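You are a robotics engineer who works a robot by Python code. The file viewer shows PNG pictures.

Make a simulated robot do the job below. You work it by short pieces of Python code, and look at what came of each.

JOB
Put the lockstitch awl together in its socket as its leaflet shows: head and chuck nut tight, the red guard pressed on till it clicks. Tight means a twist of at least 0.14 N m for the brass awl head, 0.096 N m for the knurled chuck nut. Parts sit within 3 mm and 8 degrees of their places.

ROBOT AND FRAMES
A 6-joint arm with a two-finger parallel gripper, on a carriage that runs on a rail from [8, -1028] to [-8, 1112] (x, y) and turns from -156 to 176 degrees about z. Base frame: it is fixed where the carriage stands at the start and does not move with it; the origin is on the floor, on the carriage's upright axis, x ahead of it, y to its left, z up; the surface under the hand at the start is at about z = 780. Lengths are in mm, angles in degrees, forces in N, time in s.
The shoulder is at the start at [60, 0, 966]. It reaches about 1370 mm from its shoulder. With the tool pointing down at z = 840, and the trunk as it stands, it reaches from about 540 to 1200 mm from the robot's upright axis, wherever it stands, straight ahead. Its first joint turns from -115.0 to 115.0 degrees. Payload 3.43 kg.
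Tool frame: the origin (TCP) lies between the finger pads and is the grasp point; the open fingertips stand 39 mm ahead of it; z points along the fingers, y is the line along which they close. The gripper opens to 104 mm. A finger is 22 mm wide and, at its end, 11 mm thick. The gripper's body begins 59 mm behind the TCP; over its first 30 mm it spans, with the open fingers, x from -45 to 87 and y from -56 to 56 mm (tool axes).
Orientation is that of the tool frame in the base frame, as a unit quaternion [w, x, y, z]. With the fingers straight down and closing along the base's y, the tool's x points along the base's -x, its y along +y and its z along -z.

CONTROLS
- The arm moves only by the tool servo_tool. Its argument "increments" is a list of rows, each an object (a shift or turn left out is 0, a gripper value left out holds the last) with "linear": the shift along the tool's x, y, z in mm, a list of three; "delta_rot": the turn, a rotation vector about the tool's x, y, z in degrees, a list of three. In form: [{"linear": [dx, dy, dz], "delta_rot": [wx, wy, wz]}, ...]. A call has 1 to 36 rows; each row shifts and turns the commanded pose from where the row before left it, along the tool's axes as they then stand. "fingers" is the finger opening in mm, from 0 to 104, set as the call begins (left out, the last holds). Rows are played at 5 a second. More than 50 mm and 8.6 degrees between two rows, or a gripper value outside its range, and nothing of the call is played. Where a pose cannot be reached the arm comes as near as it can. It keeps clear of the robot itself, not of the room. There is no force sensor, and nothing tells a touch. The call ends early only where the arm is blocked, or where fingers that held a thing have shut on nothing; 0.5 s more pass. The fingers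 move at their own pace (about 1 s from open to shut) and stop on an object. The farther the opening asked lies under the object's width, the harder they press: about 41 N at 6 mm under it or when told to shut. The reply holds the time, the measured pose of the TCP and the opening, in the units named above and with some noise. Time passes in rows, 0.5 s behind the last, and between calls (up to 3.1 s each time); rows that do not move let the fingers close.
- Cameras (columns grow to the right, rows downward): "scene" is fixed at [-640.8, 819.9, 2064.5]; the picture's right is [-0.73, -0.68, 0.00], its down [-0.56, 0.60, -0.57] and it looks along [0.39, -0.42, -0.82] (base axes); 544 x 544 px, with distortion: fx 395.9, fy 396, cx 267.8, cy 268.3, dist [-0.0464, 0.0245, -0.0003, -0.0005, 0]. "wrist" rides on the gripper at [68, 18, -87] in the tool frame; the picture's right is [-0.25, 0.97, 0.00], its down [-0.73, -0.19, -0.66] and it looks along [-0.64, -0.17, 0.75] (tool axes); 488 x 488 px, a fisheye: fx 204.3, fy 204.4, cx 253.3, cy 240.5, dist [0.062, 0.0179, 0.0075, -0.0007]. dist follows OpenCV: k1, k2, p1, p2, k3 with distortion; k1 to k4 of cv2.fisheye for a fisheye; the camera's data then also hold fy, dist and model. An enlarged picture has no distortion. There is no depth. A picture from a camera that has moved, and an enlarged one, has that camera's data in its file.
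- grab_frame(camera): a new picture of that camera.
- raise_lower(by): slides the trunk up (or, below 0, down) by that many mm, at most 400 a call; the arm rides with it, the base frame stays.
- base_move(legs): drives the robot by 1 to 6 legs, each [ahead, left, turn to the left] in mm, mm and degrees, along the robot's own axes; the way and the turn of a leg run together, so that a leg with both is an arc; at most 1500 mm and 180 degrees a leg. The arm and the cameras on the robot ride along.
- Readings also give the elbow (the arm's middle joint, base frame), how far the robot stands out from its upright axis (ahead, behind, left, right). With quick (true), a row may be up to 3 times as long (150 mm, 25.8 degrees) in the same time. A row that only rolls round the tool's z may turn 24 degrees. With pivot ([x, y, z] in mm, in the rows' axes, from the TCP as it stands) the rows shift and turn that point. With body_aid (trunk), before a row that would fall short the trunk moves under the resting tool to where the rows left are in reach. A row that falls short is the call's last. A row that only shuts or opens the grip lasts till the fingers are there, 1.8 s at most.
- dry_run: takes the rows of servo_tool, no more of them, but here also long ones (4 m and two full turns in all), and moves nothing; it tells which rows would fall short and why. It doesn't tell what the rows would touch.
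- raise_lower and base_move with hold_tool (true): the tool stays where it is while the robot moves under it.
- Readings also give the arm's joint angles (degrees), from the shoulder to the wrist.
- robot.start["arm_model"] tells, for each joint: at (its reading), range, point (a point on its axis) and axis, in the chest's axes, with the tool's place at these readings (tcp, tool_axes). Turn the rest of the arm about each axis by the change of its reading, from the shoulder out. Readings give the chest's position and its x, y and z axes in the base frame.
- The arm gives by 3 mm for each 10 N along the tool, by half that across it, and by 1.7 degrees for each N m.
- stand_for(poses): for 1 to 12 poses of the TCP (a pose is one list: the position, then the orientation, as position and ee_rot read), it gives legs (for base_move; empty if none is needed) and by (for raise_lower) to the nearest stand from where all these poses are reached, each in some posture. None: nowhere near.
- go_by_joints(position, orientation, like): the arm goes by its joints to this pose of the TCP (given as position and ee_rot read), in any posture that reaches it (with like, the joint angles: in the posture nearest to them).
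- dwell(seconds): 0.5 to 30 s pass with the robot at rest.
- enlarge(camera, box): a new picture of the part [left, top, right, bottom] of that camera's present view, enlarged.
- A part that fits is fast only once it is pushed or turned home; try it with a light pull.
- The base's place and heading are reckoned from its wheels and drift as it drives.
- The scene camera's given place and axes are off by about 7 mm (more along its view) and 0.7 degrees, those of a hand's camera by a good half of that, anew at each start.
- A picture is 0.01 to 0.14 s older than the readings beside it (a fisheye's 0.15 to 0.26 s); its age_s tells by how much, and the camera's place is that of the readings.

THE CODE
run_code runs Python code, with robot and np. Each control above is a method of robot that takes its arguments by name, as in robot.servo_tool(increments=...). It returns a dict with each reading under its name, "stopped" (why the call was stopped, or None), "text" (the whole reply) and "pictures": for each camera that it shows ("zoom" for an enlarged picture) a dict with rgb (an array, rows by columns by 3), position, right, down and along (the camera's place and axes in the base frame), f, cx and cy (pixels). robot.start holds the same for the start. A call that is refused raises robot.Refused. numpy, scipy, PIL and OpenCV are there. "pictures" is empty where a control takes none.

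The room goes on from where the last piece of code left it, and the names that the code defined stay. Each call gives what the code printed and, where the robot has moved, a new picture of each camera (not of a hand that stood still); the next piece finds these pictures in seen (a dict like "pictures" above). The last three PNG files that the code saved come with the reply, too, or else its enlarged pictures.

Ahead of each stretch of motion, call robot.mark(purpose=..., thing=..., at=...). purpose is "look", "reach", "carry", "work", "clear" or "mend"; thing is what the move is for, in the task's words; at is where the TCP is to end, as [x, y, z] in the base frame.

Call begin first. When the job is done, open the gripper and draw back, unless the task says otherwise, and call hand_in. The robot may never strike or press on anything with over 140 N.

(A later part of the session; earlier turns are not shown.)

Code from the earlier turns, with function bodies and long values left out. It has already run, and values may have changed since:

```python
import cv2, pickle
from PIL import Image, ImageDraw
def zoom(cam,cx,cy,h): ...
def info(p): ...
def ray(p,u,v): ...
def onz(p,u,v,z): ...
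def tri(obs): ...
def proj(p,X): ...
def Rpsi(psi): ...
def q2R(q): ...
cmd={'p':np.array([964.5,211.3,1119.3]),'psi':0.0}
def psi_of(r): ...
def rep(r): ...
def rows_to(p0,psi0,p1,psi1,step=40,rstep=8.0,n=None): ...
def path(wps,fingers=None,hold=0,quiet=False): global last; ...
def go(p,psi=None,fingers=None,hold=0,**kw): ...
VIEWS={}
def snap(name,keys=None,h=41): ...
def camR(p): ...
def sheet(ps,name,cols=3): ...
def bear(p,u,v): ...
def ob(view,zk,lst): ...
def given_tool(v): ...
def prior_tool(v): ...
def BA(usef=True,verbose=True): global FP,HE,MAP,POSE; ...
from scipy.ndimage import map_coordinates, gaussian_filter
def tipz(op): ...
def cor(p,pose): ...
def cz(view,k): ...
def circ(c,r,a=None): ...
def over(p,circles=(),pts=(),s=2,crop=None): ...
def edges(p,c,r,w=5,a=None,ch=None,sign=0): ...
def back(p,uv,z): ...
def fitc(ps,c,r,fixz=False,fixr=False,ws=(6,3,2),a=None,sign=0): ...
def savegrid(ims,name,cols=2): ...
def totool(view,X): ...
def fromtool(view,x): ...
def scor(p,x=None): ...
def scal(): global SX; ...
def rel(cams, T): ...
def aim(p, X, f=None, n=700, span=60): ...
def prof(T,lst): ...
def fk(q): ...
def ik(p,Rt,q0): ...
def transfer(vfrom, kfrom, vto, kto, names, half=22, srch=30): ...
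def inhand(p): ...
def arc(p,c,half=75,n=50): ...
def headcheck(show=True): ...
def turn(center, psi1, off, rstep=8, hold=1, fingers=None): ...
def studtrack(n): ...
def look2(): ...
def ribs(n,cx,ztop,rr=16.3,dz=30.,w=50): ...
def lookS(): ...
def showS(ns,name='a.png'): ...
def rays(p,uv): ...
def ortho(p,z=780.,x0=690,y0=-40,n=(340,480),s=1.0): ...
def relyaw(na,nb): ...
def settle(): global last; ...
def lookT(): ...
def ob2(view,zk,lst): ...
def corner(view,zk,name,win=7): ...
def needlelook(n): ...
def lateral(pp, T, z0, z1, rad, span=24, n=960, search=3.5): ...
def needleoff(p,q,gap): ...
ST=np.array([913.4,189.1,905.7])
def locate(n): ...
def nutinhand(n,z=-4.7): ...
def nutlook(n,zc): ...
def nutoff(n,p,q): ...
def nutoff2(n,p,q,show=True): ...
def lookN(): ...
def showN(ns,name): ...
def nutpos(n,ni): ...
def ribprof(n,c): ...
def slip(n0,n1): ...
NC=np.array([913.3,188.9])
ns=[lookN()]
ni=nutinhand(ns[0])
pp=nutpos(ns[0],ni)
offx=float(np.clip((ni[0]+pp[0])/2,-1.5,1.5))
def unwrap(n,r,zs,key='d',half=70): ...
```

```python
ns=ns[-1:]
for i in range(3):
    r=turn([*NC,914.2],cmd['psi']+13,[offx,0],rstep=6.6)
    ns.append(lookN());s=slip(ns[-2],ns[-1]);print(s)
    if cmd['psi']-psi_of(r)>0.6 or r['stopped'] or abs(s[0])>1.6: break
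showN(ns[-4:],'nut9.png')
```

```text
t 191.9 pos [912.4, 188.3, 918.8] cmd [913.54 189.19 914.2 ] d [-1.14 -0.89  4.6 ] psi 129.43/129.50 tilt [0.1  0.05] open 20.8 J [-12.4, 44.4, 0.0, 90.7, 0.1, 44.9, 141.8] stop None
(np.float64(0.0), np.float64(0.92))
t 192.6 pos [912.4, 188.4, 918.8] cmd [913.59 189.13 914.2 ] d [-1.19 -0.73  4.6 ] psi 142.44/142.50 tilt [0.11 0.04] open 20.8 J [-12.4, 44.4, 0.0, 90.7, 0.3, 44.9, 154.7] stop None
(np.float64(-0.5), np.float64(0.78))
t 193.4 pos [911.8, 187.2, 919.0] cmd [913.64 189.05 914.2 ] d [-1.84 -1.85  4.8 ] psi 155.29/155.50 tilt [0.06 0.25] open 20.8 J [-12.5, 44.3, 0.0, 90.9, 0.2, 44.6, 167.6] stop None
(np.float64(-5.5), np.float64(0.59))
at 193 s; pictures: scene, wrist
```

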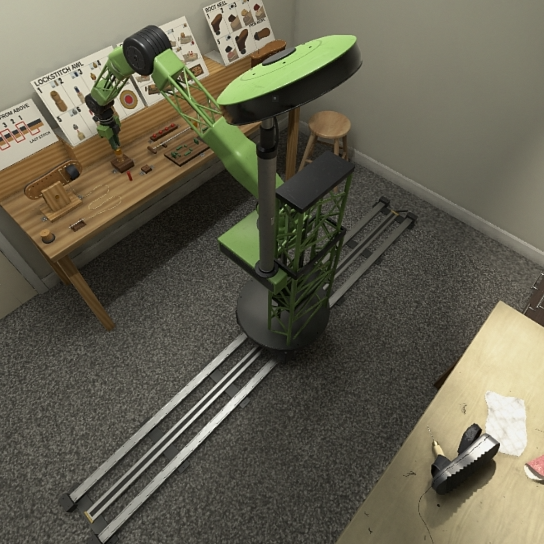

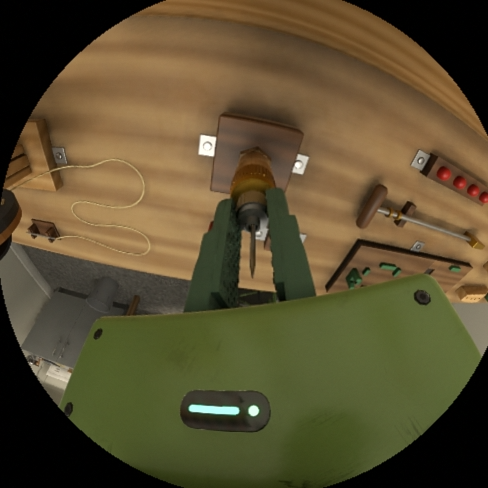

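View /workdir/runs/start0/nut9.png

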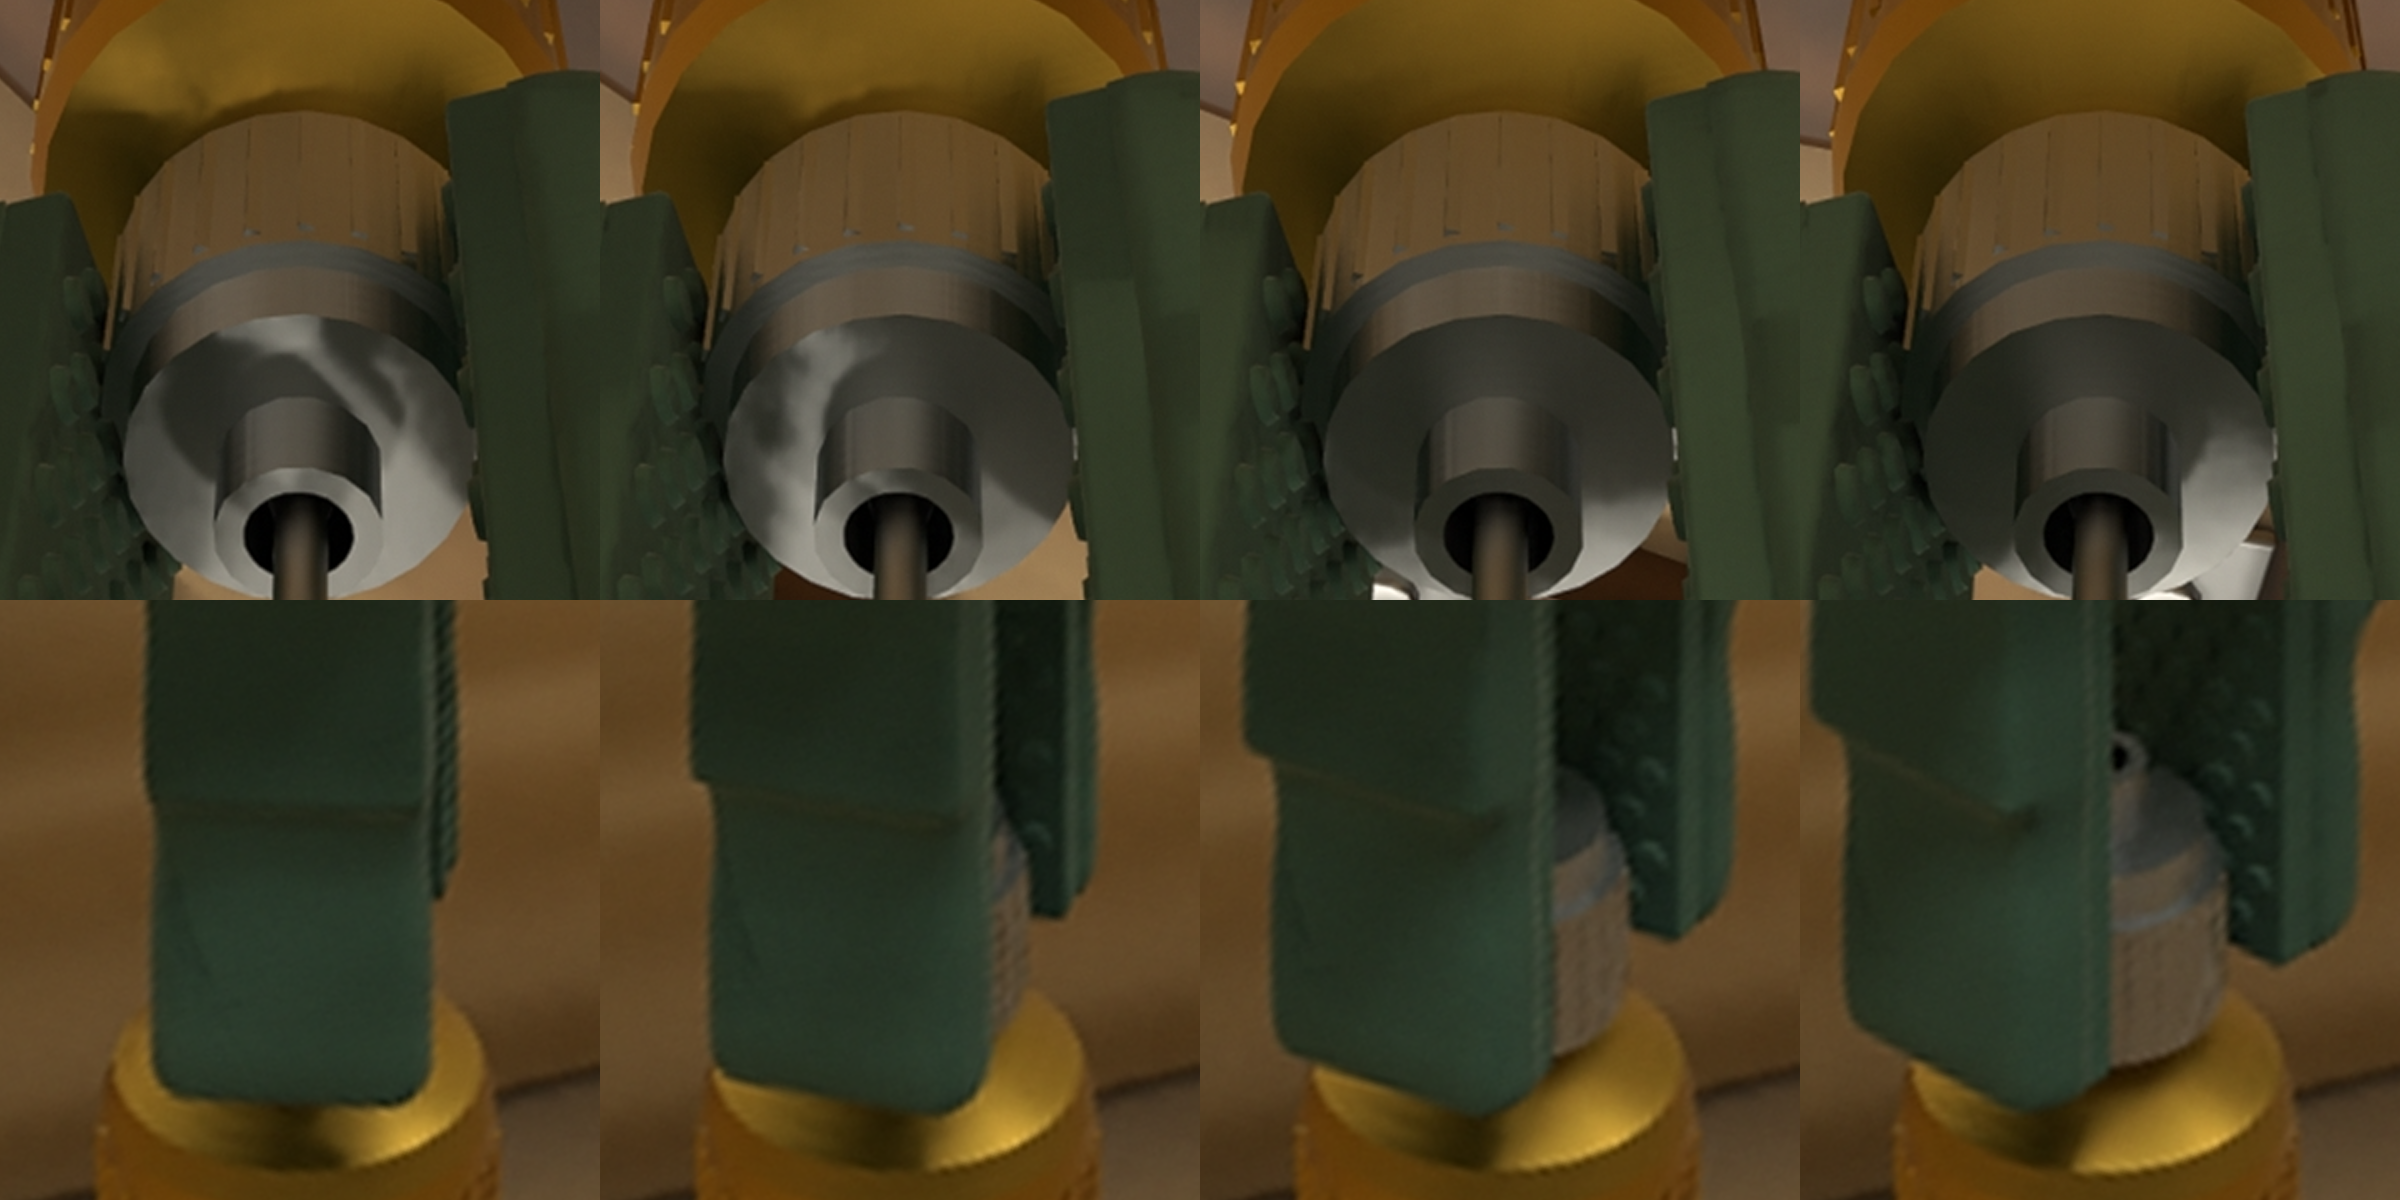

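```python
def sil(n):
    # outline of the nut's near lower rim and spigot, as radius over angle (facets show slip whatever the light)
    ph=inhand(VIEWS[n]['z']['c']);c=fitc([ph],[-0.8,0,-4],2.72,fixz=True,sign=1,ws=(15,6,3))[0]
    a=np.radians(np.arange(-75,40,.25));im=ph['rgb'].astype(float);out=[]
    for d in np.arange(10.0,12.6,.15):
        u=proj(ph,circ(c[:3]-[0,0,d],10.75,a));V=[map_coordinates(im[...,k],[u[:,1],u[:,0]],order=1) for k in (0,2)];out.append(V[1]/V[0])
    out=np.array(out);return out-gaussian_filter(out,(0,25))
def slip(n0,n1):
    e0,e1=sil(n0),sil(n1);ks=np.arange(-30,31);cc=[np.corrcoef(e0[:,40:-40].ravel(),np.roll(e1,-k,1)[:,40:-40].ravel())[0,1] for k in ks]
    return float(ks[int(np.argmax(cc))]*.25),round(float(max(cc)),2)
print([slip(a,b) for a,b in zip(ns,ns[1:])])
NC=np.array([913.6,189.0])
r=path([([*NC,915.0],155.5,{'n':2}),([*NC,915.0],-83,{'rstep':23.9})],fingers=29)
r=go(cmd['p'],fingers=14);settle()
ns=[lookN()];ni=nutinhand(ns[0]);pp=nutpos(ns[0],ni);print(pp)
offx=float(np.clip((ni[0]+3*pp[0])/4,-1.5,1.5))
for i in range(6):
    r=turn([*NC,914.5-.08*i],cmd['psi']+25,[offx,0],rstep=8.5)
    ns.append(lookN());s=slip(ns[-2],ns[-1]);print(s)
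    if cmd['psi']-psi_of(r)>0.45 or r['stopped'] or abs(s[0])>1.6: break
showN(ns[-4:],'nut10.png')
```

```text
[(0.0, 0.94), (4.25, 0.57), (-4.25, 0.58)]
t 197.3 pos [913.4, 188.9, 918.5] cmd [913.6 189.  915. ] d [-0.2 -0.1  3.5] psi -83.19/-83.00 tilt [-0.16  0.01] open 29.3 J [-12.4, 44.5, 0.0, 90.5, 0.0, 45.2, -70.8] stop None
t 198.4 pos [913.5, 188.8, 918.8] cmd [913.6 189.  915. ] d [-0.1 -0.2  3.8] psi -83.27/-83.00 tilt [-0.16  0.01] open 20.7 J [-12.4, 44.5, 0.0, 90.5, 0.0, 45.3, -70.8] stop None
t 198.9 pos [913.5, 188.8, 918.8] cmd [913.6 189.  915. ] d [-0.1 -0.2  3.8] psi -83.27/-83.00 tilt [-0.16  0.01] open 20.7 J [-12.4, 44.5, 0.0, 90.5, 0.0, 45.3, -70.8] stop None
nut in hand (array([-1.58, -0.31, -4.7 ,  2.44]), 0.1188378610555032)
[-0.58 -0.58 -8.89  8.97]
t 199.9 pos [913.0, 187.9, 918.7] cmd [913.16 188.29 914.5 ] d [-0.16 -0.39  4.2 ] psi -57.90/-58.00 tilt [0.15 0.21] open 20.7 J [-12.4, 44.3, 0.0, 90.8, 0.2, 44.7, -45.6] stop None
(0.0, 0.88)
t 201.0 pos [913.2, 188.1, 918.2] cmd [912.9  188.55 914.42] d [ 0.3  -0.45  3.78] psi -32.88/-33.00 tilt [0.08 0.14] open 20.7 J [-12.4, 44.4, 0.0, 90.8, 0.2, 44.7, -20.6] stop None
(0.0, 0.95)
t 202.1 pos [913.8, 187.9, 918.9] cmd [912.77 188.88 914.34] d [ 1.03 -0.98  4.56] psi -8.14/-8.00 tilt [-0.02  0.23] open 20.7 J [-12.4, 44.4, 0.0, 90.7, 0.3, 44.8, 4.0] stop None
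(0.0, 0.97)
t 203.0 pos [913.6, 187.9, 918.9] cmd [912.8  189.24 914.26] d [ 0.8  -1.34  4.64] psi 16.91/17.00 tilt [0.16 0.32] open 20.7 J [-12.4, 44.3, 0.0, 90.9, 0.5, 44.5, 28.9] stop None
(0.0, 0.97)
t 203.9 pos [914.1, 188.1, 918.8] cmd [912.98 189.56 914.18] d [ 1.12 -1.46  4.62] psi 41.47/42.00 tilt [-0.09  0.4 ] open 20.2 J [-12.4, 44.5, 0.0, 90.7, 0.4, 44.9, 53.6] stop None
(0.75, 0.15)
at 204 s; pictures: scene, wrist
```

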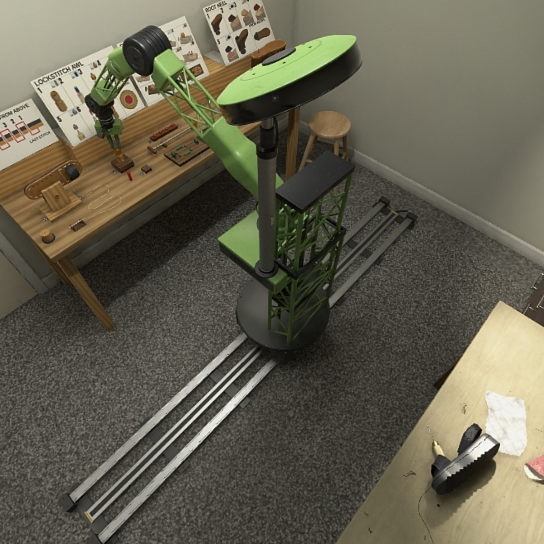

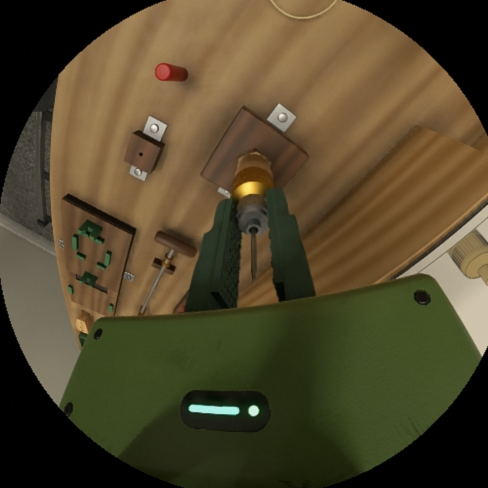

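View /workdir/runs/start0/nut10.png

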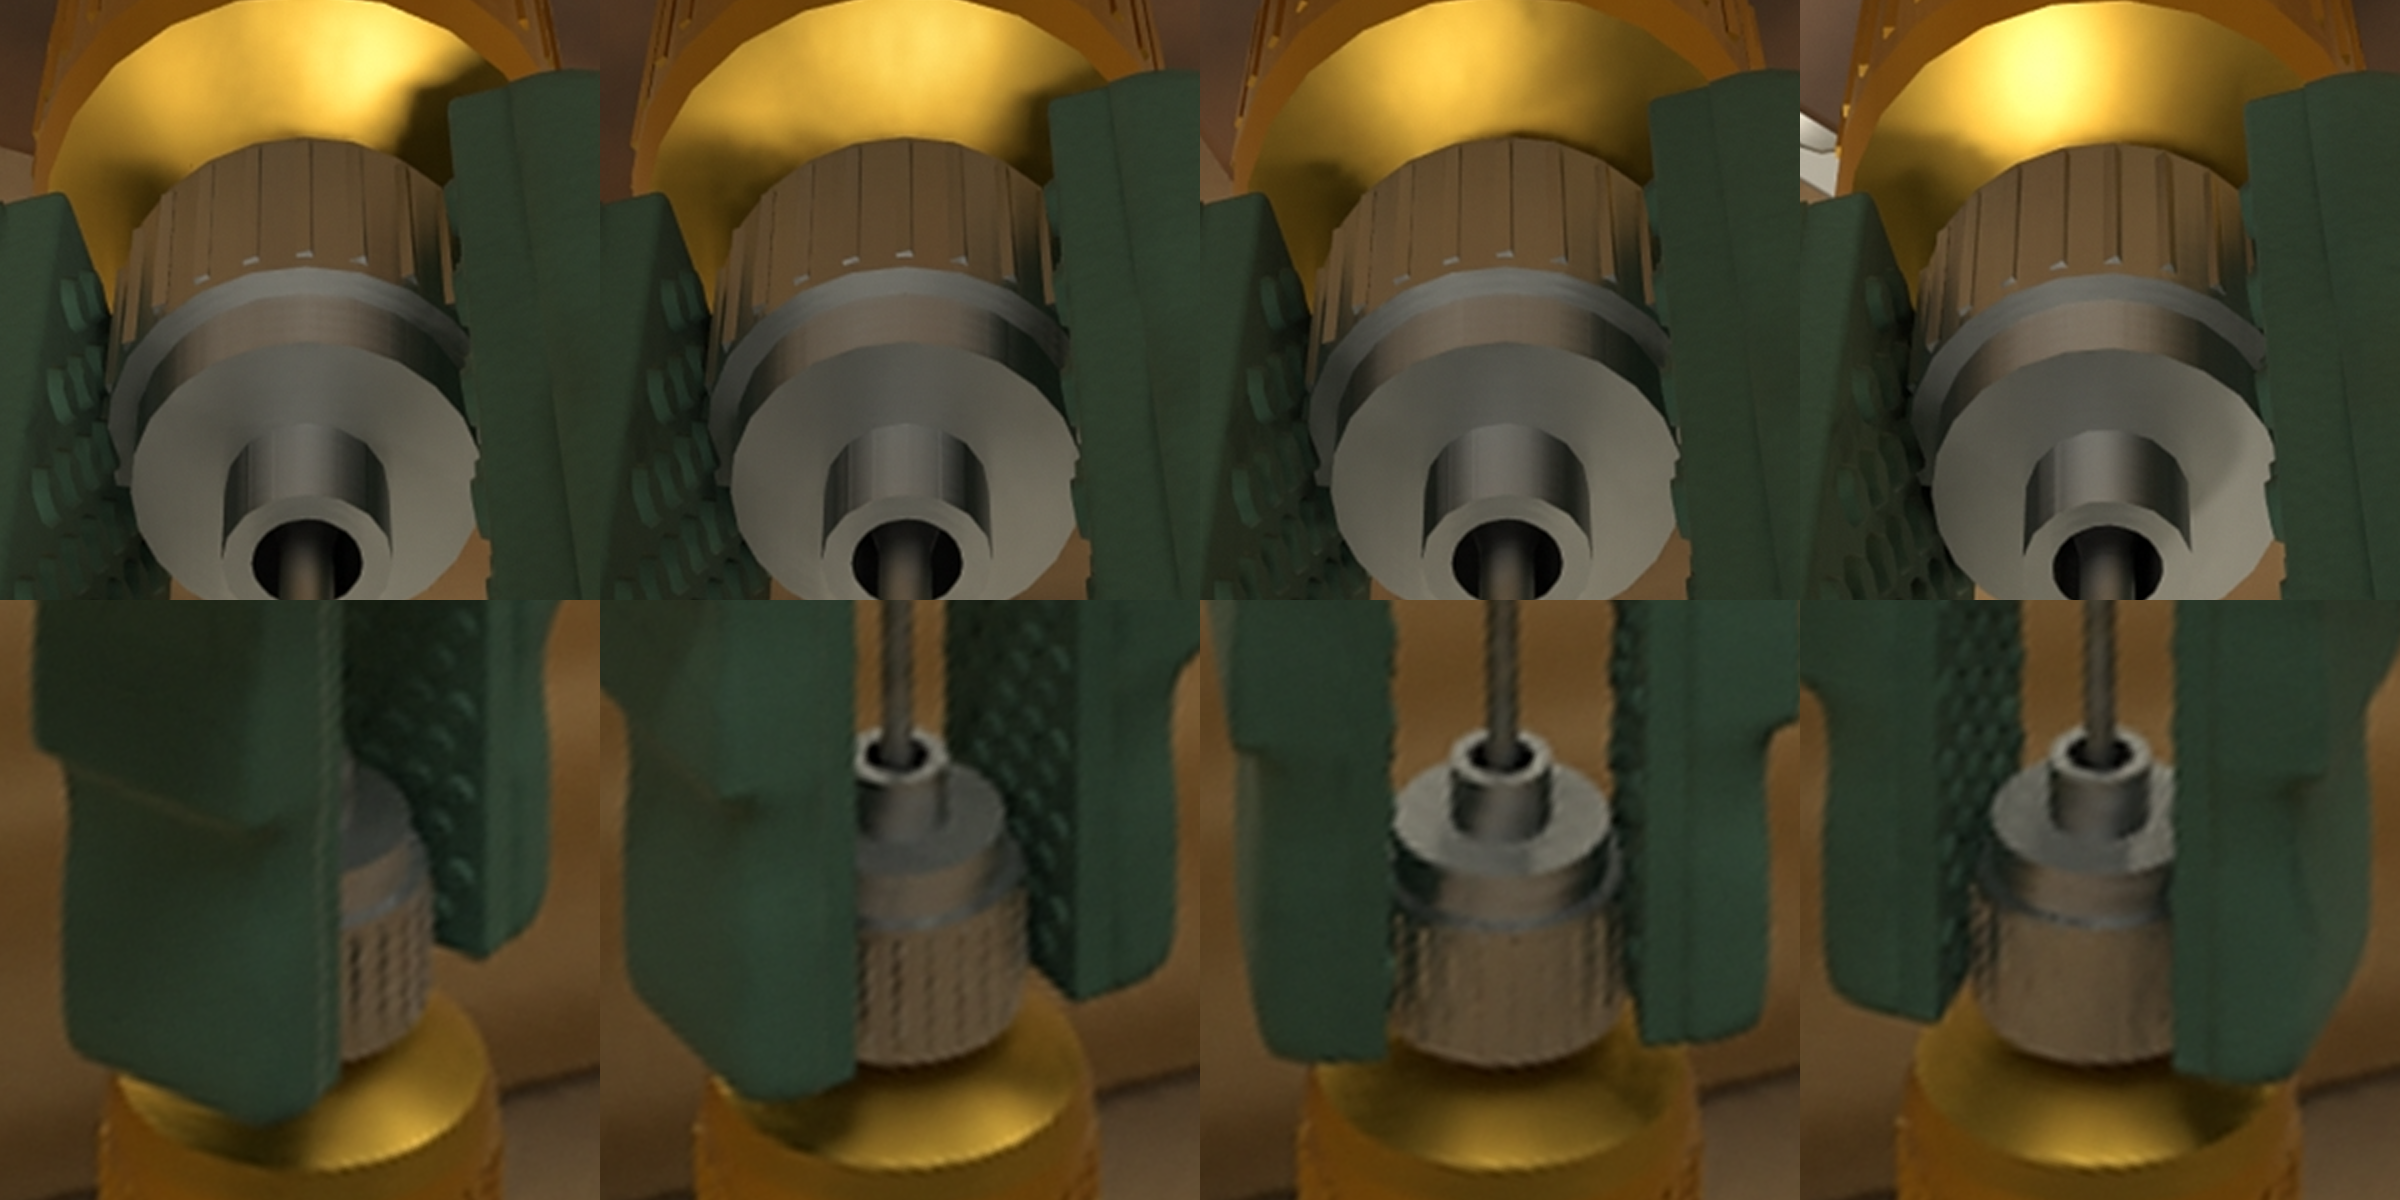

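```python
settle();na=lookN()
robot.mark(purpose='clear',thing='knurled chuck nut',at=[913,189,988])
r=go(cmd['p'],fingers=26);settle();nb=lookN();sb=relyaw(na,nb);print(sb)
showN([ns[-2],na,nb],'nut11.png')
assert sb[0][5]>0.22
robot.mark(purpose='reach',thing='red guard',at=[803,221,826])
c0=cmd['p'].copy()
r=path([(c0+[0,0,66],42,{'step':22}),([880,198,988],58),([815,218,925],82),([803.8,221.8,885],90),([803.8,221.8,858],90,{'step':14})]);settle()
v=snap('g1',['needle','guard','sA'],h=36);v['sc']=zoom('scene',116,144,6)
p=cz('g1','guard');g=fitc([p],MAP['guard']-[0,0,1.5],7.1,fixz=True,ws=(15,6,3),a=arc(p,MAP['guard'],85)+np.pi);print(g,prior_tool(v)[0],MAP['guard'])
savegrid([over(p,[(g[0][:3],g[0][3]),(g[0][:3]-[0,0,46.5],g[0][3])]),aim(scor(v['sc']),ST+[0,0,15],span=80,n=976)['rgb']],'g1.png')
```

```text
t 204.4 pos [914.2, 188.1, 918.8] cmd [912.98 189.56 914.18] d [ 1.22 -1.46  4.62] psi 41.47/42.00 tilt [-0.09  0.4 ] open 20.2 J [-12.4, 44.5, 0.0, 90.6, 0.5, 44.9, 53.6] stop None
t 205.0 pos [914.1, 187.8, 918.8] cmd [912.98 189.56 914.18] d [ 1.12 -1.76  4.62] psi 42.09/42.00 tilt [ 0.21 -0.08] open 26.1 J [-12.5, 44.4, 0.0, 90.8, -0.1, 44.6, 54.6] stop None
t 205.5 pos [914.0, 188.2, 918.8] cmd [912.98 189.56 914.18] d [ 1.02 -1.36  4.62] psi 42.09/42.00 tilt [ 0.21 -0.08] open 26.1 J [-12.5, 44.4, 0.0, 90.8, -0.1, 44.5, 54.6] stop None
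(array([-0.24,  0.18,  0.16,  0.03, -0.49,  0.45]), 103, np.float64(0.09649854925915236))
t 208.5 pos [803.5, 219.5, 863.7] cmd [803.8 221.8 858. ] d [-0.3 -2.3  5.7] psi 89.84/90.00 tilt [0.16 0.  ] open 26.1 J [-16.5, 42.0, 0.0, 106.7, 0.1, 31.3, 106.3] stop None
t 209.0 pos [803.4, 219.5, 863.5] cmd [803.8 221.8 858. ] d [-0.4 -2.3  5.5] psi 89.84/90.00 tilt [0.16 0.  ] open 26.1 J [-16.5, 42.0, 0.0, 106.7, 0.1, 31.3, 106.3] stop None
(array([803.9 , 220.84, 826.8 ,   7.07]), 0.028178302200926986) [803.05 220.37 863.83] [803.71 221.25 828.3 ]
at 209 s; pictures: scene, wrist, nut11.png, g1.png
```

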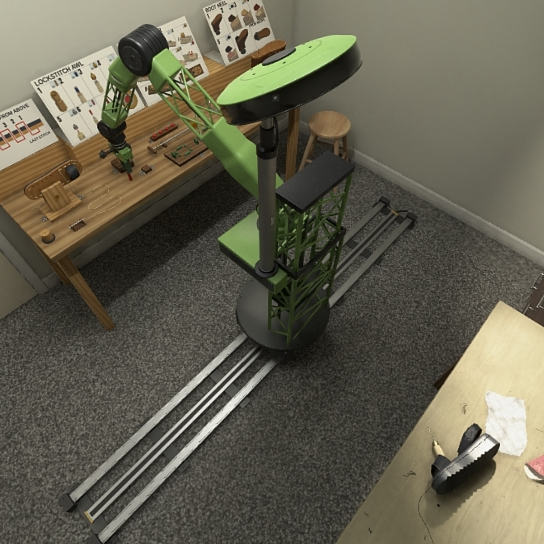

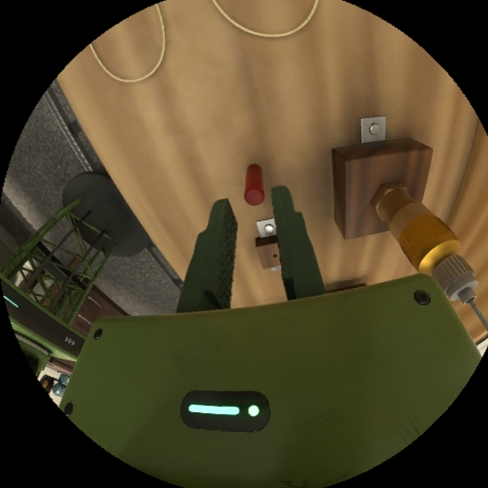

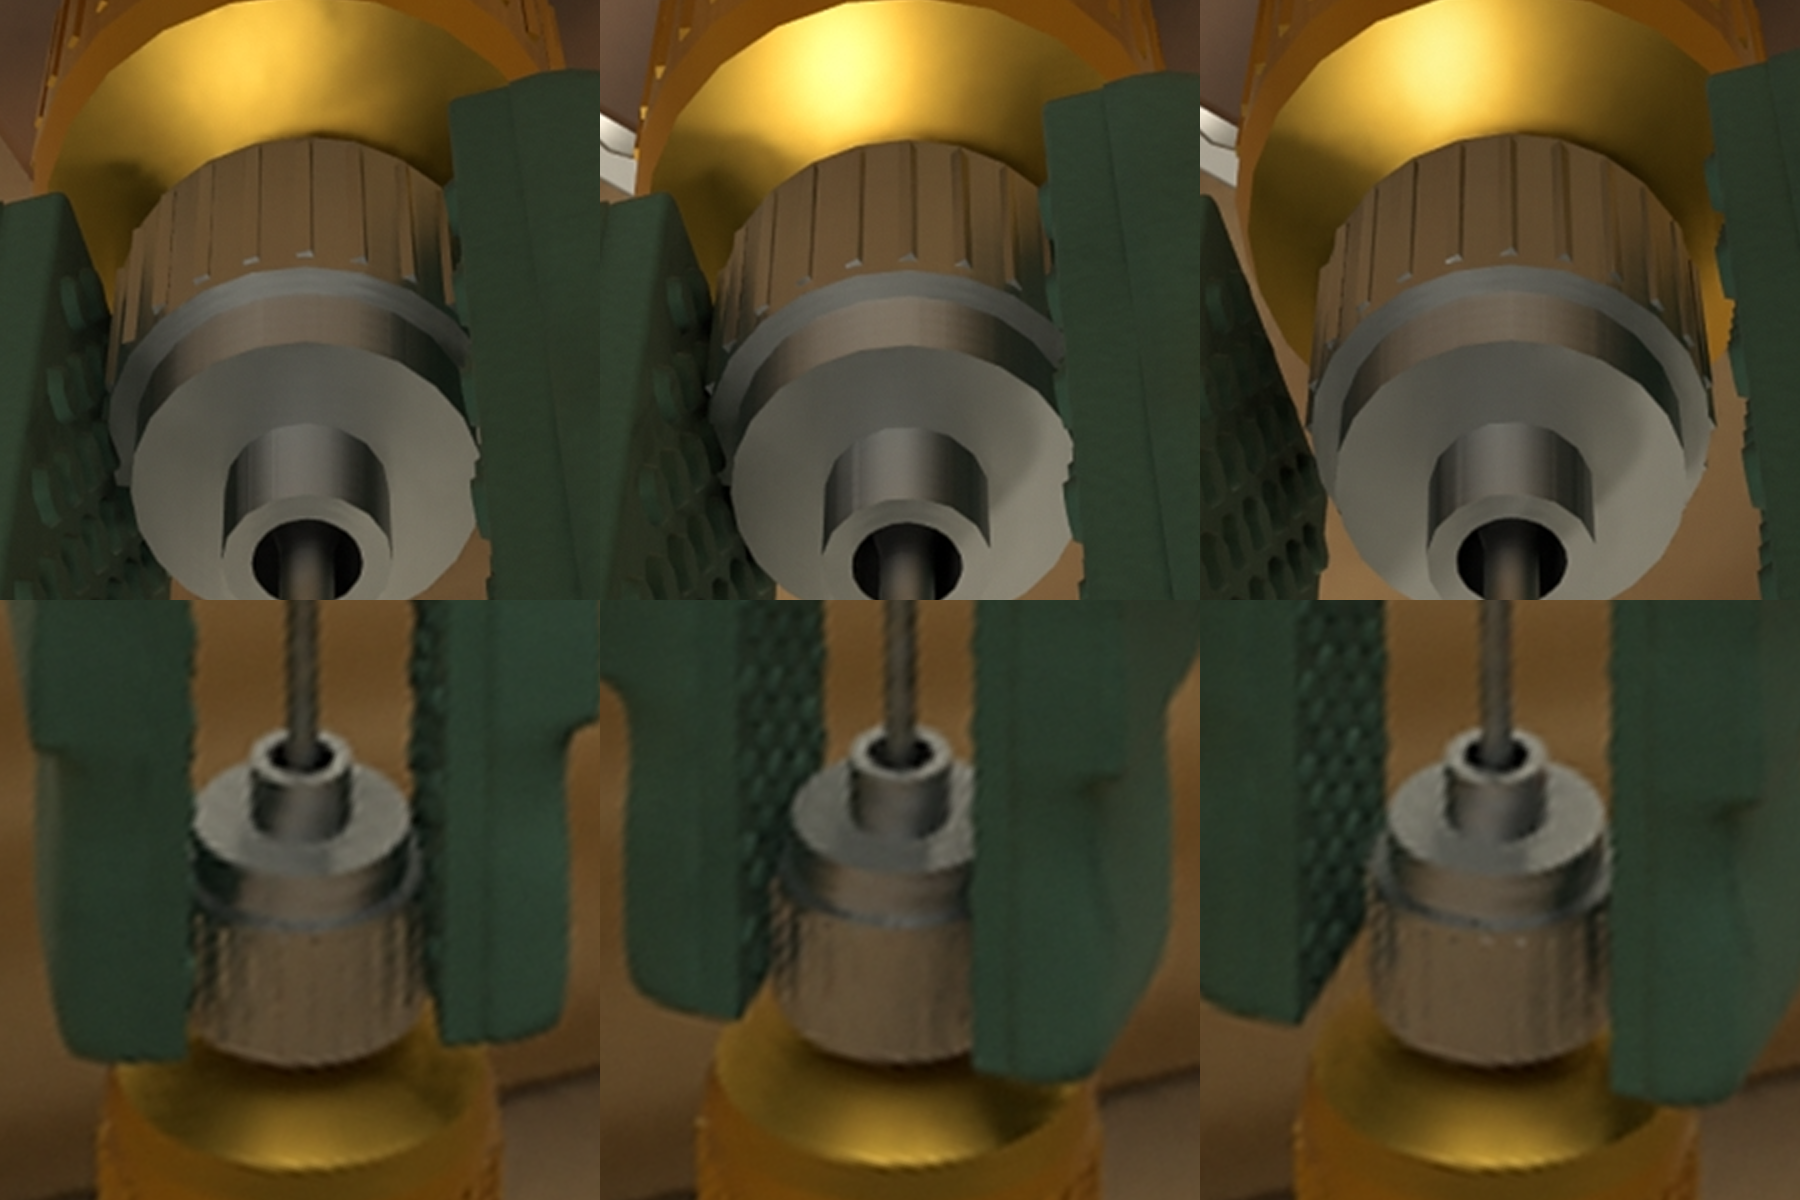

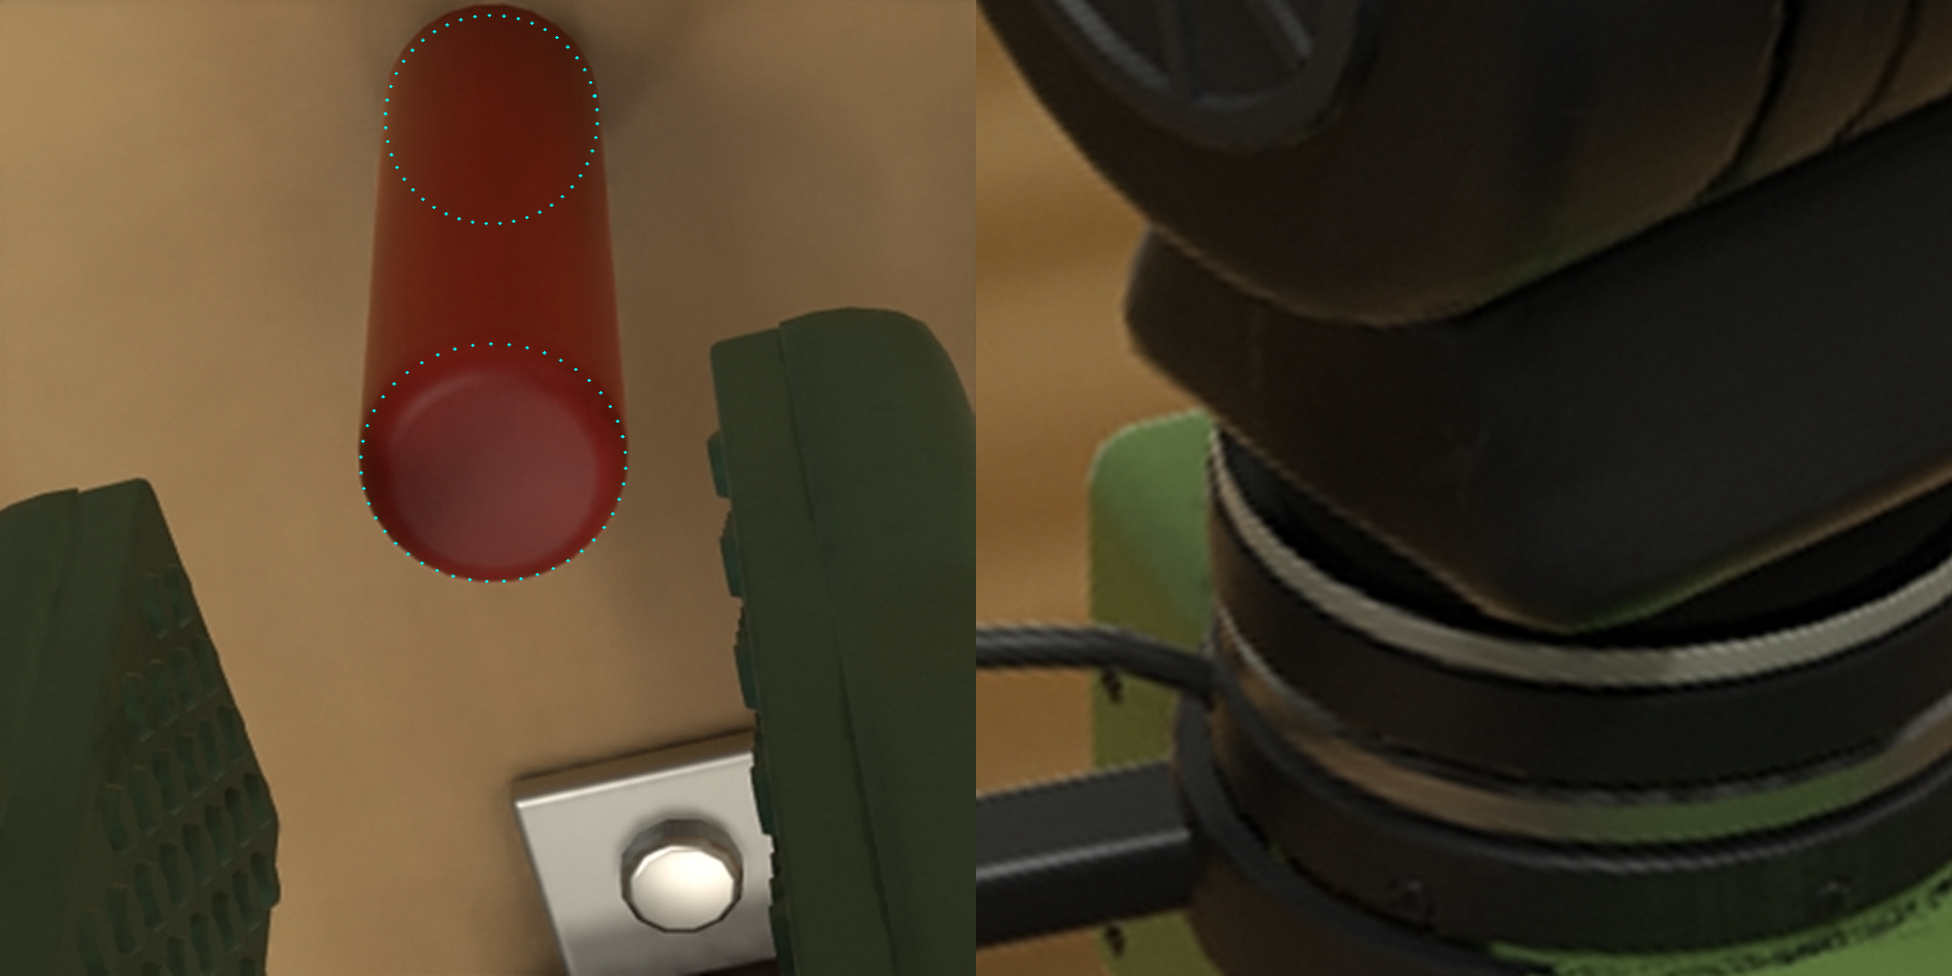

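```python
VIEWS['g1']['z']['awl']=zoom('wrist',440,262,47)
r=go(cmd['p']+[0.85,0.9,-37.8],step=14);settle()
v=snap('g2',['sA'],h=36);v['z']['c']=zoom('wrist',253,210,41)
p=cz('g2','c');g=fitc([p],MAP['guard']-[0,0,1],7.07,fixz=True,ws=(20,6,3),a=arc(p,MAP['guard'],85)+np.pi);gb=fitc([p],g[0][:3]-[0,0,47],7.07,fixz=True,fixr=True,ws=(10,5,3),a=arc(p,MAP['guard'],75))
e1=totool('g2',g[0][:3]);e2=totool('g2',gb[0][:3]);print(g,gb,e1,e2)
savegrid([over(p,[(g[0][:3],g[0][3]),(gb[0][:3],7.07)]),aim(cz('g1','awl'),ST-[0,0,5],span=90,n=976)['rgb']],'g2.png')
```

```text
t 210.1 pos [802.7, 218.4, 827.0] cmd [804.65 222.7  820.2 ] d [-1.95 -4.3   6.8 ] psi 89.84/90.00 tilt [0.16 0.  ] open 26.1 J [-16.4, 44.6, 0.0, 107.3, 0.1, 28.2, 106.2] stop None
t 210.6 pos [802.7, 218.5, 827.1] cmd [804.65 222.7  820.2 ] d [-1.95 -4.2   6.9 ] psi 89.84/90.00 tilt [0.16 0.  ] open 26.1 J [-16.4, 44.6, 0.0, 107.3, 0.1, 28.1, 106.2] stop None
(array([802.95, 219.52, 827.3 ,   7.06]), 0.02690490297244663) (array([803.26, 220.42, 780.3 ,   7.07]), 0.03075907809465761) [ 0.76  0.05 -0.38] [ 1.68  0.28 46.62]
at 211 s; pictures: scene, wrist, g2.png
```

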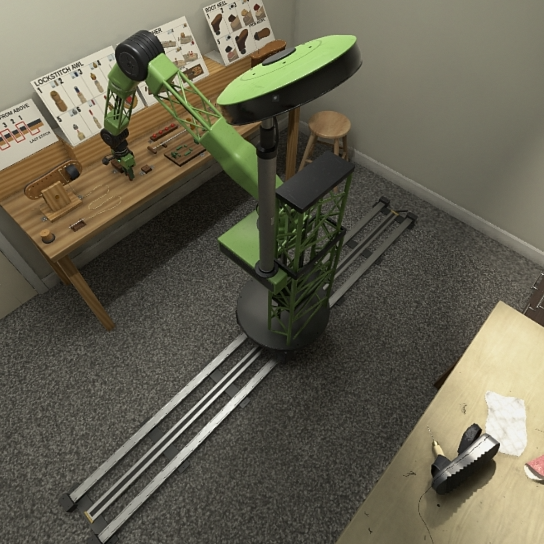

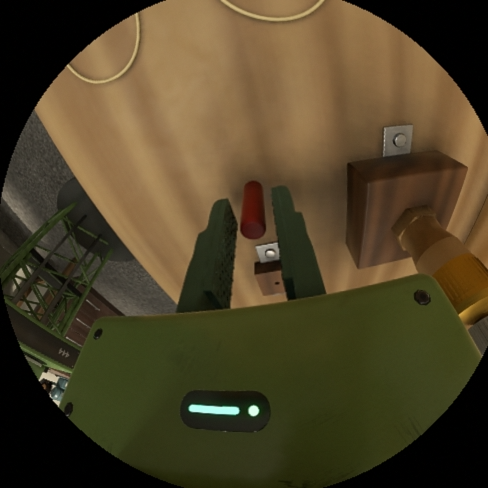

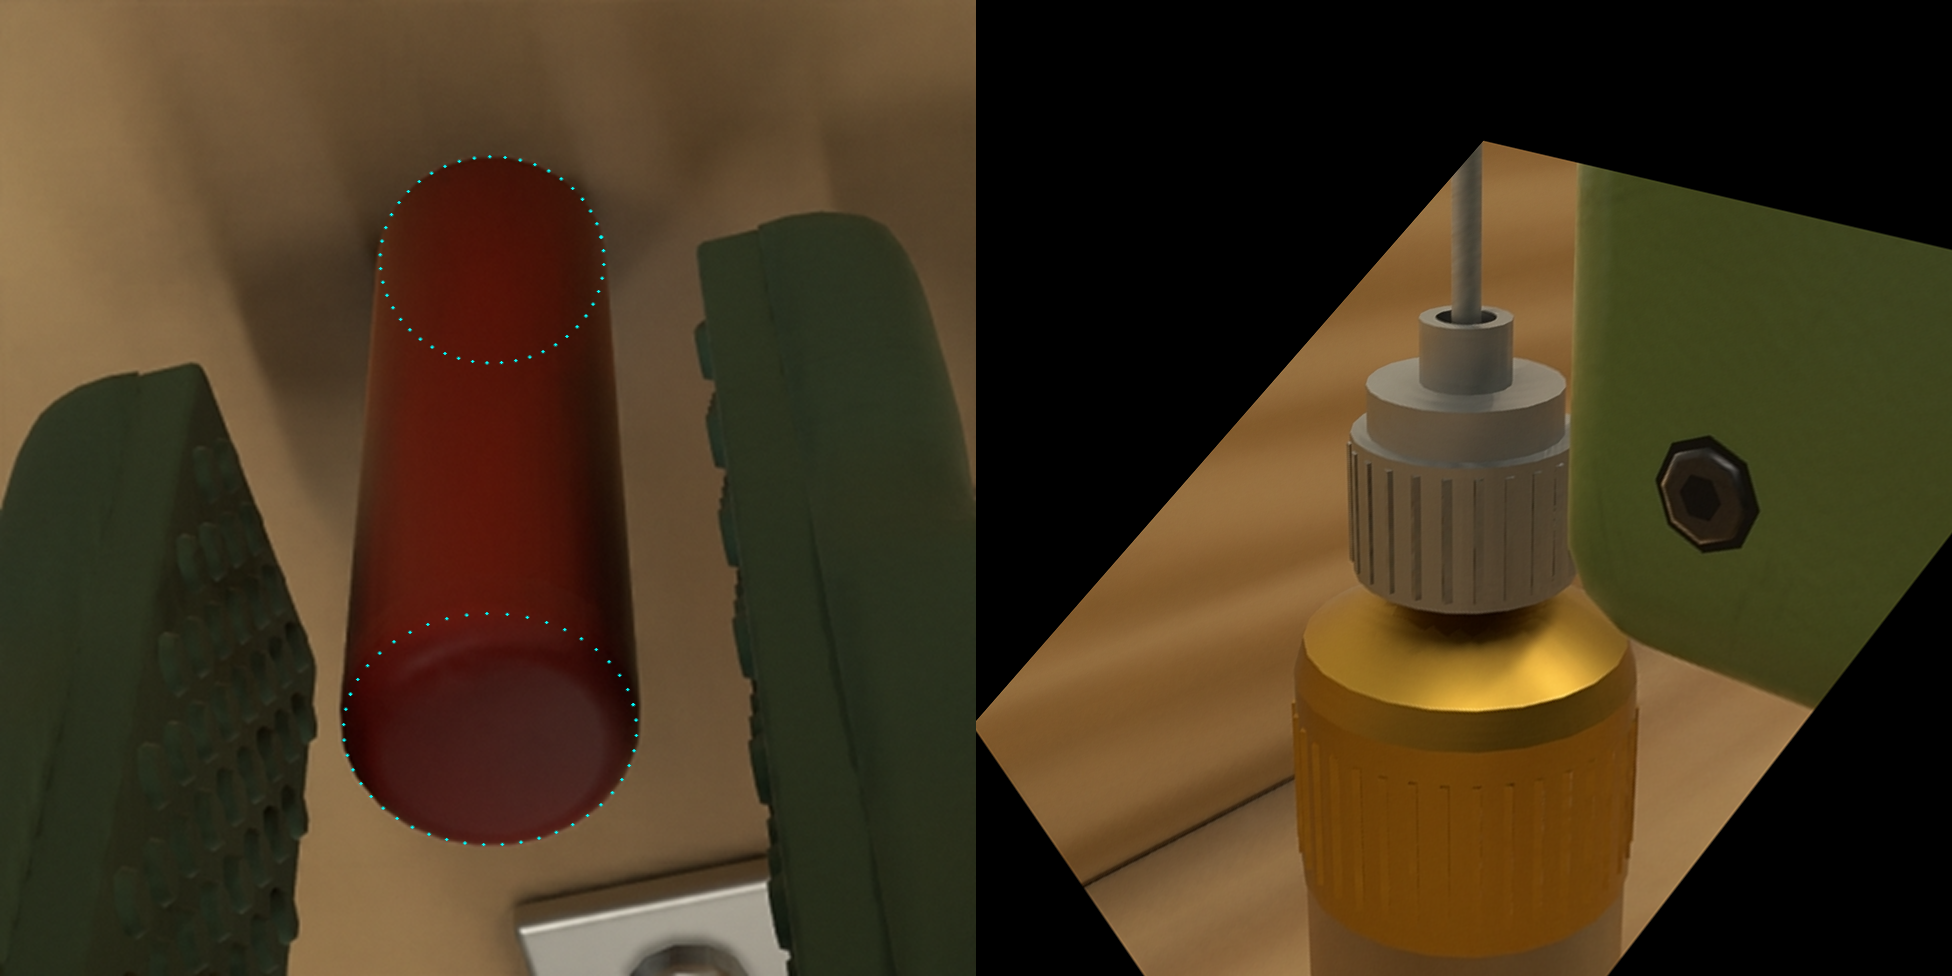

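```python
import os
print(sorted(os.listdir('.'),key=os.path.getmtime))
w=robot.grab_frame(camera='wrist')['pictures']['wrist'];s=robot.grab_frame(camera='scene')['pictures']['scene']
u=proj(scor(robot.start['pictures']['scene']),[880,200,860]);print(u)
z=zoom('scene',u[0],u[1],25);z2=zoom('wrist',253,205,60)
savegrid([z['rgb'],z2['rgb'],w['rgb'],s['rgb']],'now.png',2)
print(z['rgb'].shape)
```

```text
['now.json', 'printed.txt', 'v0.png', 'v1.png', 'v2.png', 'b.png', 'a.png', 'c.png', 'v14.png', 'v15.png', 'v16.png', 'v17.png', 'v18.png', 'v19.png', 'v20.png', 'v21.png', 'turn2.png', 'turn3.png', 'turn4.png', 'turn5.png', 'turn6.png', 'turn7.png', 'turn8b.png', 'turn8.png', 'n1.png', 'n2.png', 'n3.png', 'n4.png', 'n4b.png', 'n5.png', 'n6.png', 'n6b.png', 'n7.png', 'n8.png', 'n9.png', 'n10.png', 'n11.png', 'n12.png', 'u1.png', 'u1b.png', 'u2.png', 'u4.png', 'u5.png', 'u6.png', 'u7.png', 'u8.png', 'nut1.png', 'u12.png', 'nut2.png', 'nut3.png', 'nut4.png', 'nut5.png', 'nut6.png', 'nut7.png', 'nut8.png', 'unw.png', 'nut9.png', 'nut10.png', 'nut11.png', 'g1.png', 'g2.png', '.shown', 'pics', '.new', '.mark', '.link']
[120.72 157.37]
(544, 544, 3)
at 211 s; pictures: now.png
```

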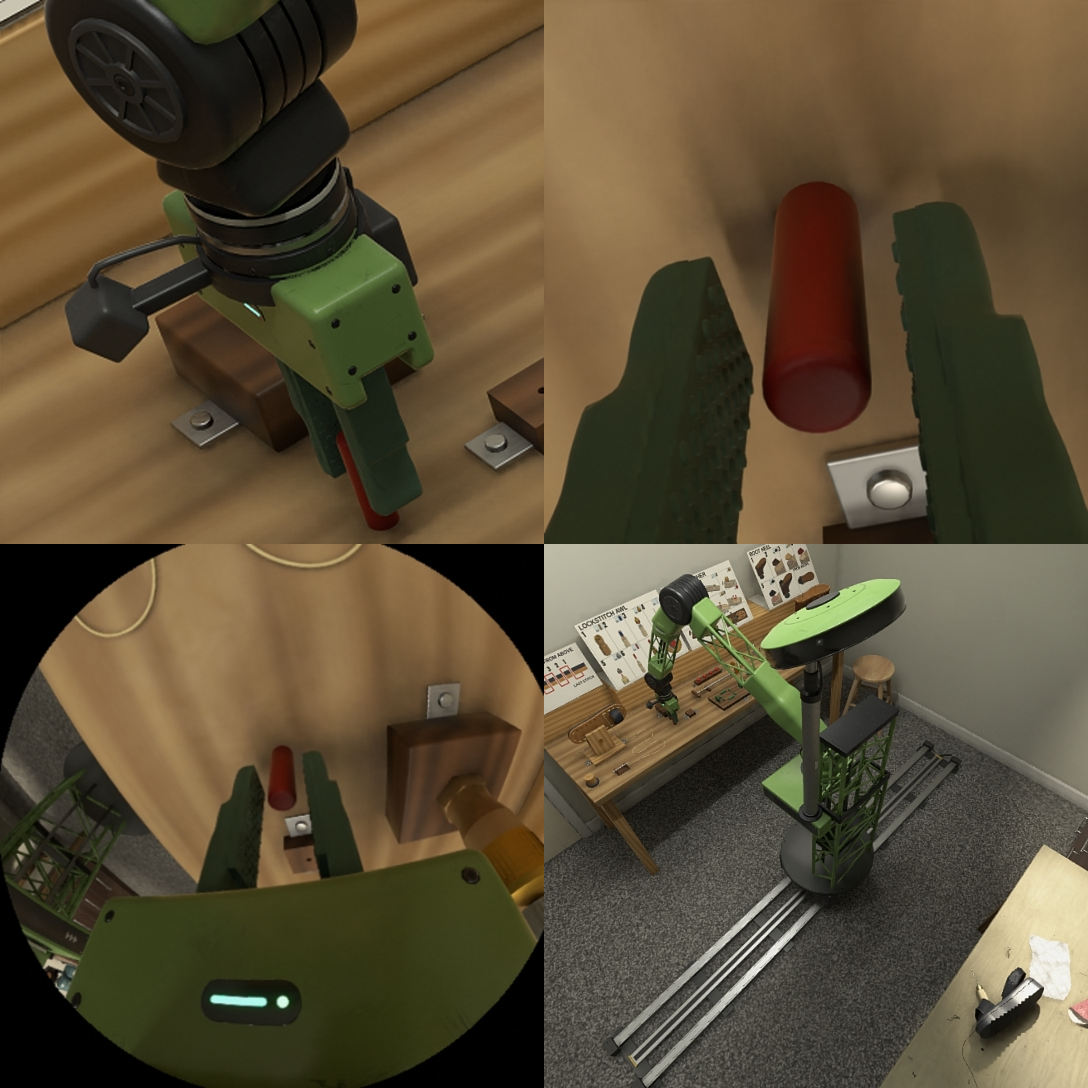

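```python
robot.mark(purpose='reach',thing='red guard',at=[803,219,827])
go(cmd['p'],fingers=0)
settle()
v=snap('g3',[],h=36);v['z']['c']=zoom('wrist',253,205,41)
u=proj(scor(robot.start['pictures']['scene']),[803.7,221.3,805]);v['sc']=zoom('scene',u[0],u[1],8)
savegrid([v['z']['c']['rgb'],VIEWS['g2']['z']['c']['rgb'],v['sc']['rgb']],'g3.png',3)
```

```text
t 211.4 pos [802.7, 218.5, 827.1] cmd [804.65 222.7  820.2 ] d [-1.95 -4.2   6.9 ] psi 89.84/90.00 tilt [0.16 0.  ] open 13.9 J [-16.4, 44.6, 0.0, 107.3, 0.1, 28.1, 106.2] stop None
t 211.9 pos [802.7, 218.5, 827.1] cmd [804.65 222.7  820.2 ] d [-1.95 -4.2   6.9 ] psi 89.84/90.00 tilt [0.16 0.  ] open 13.9 J [-16.4, 44.6, 0.0, 107.3, 0.1, 28.1, 106.2] stop None
at 212 s; pictures: scene, wrist, g3.png
```

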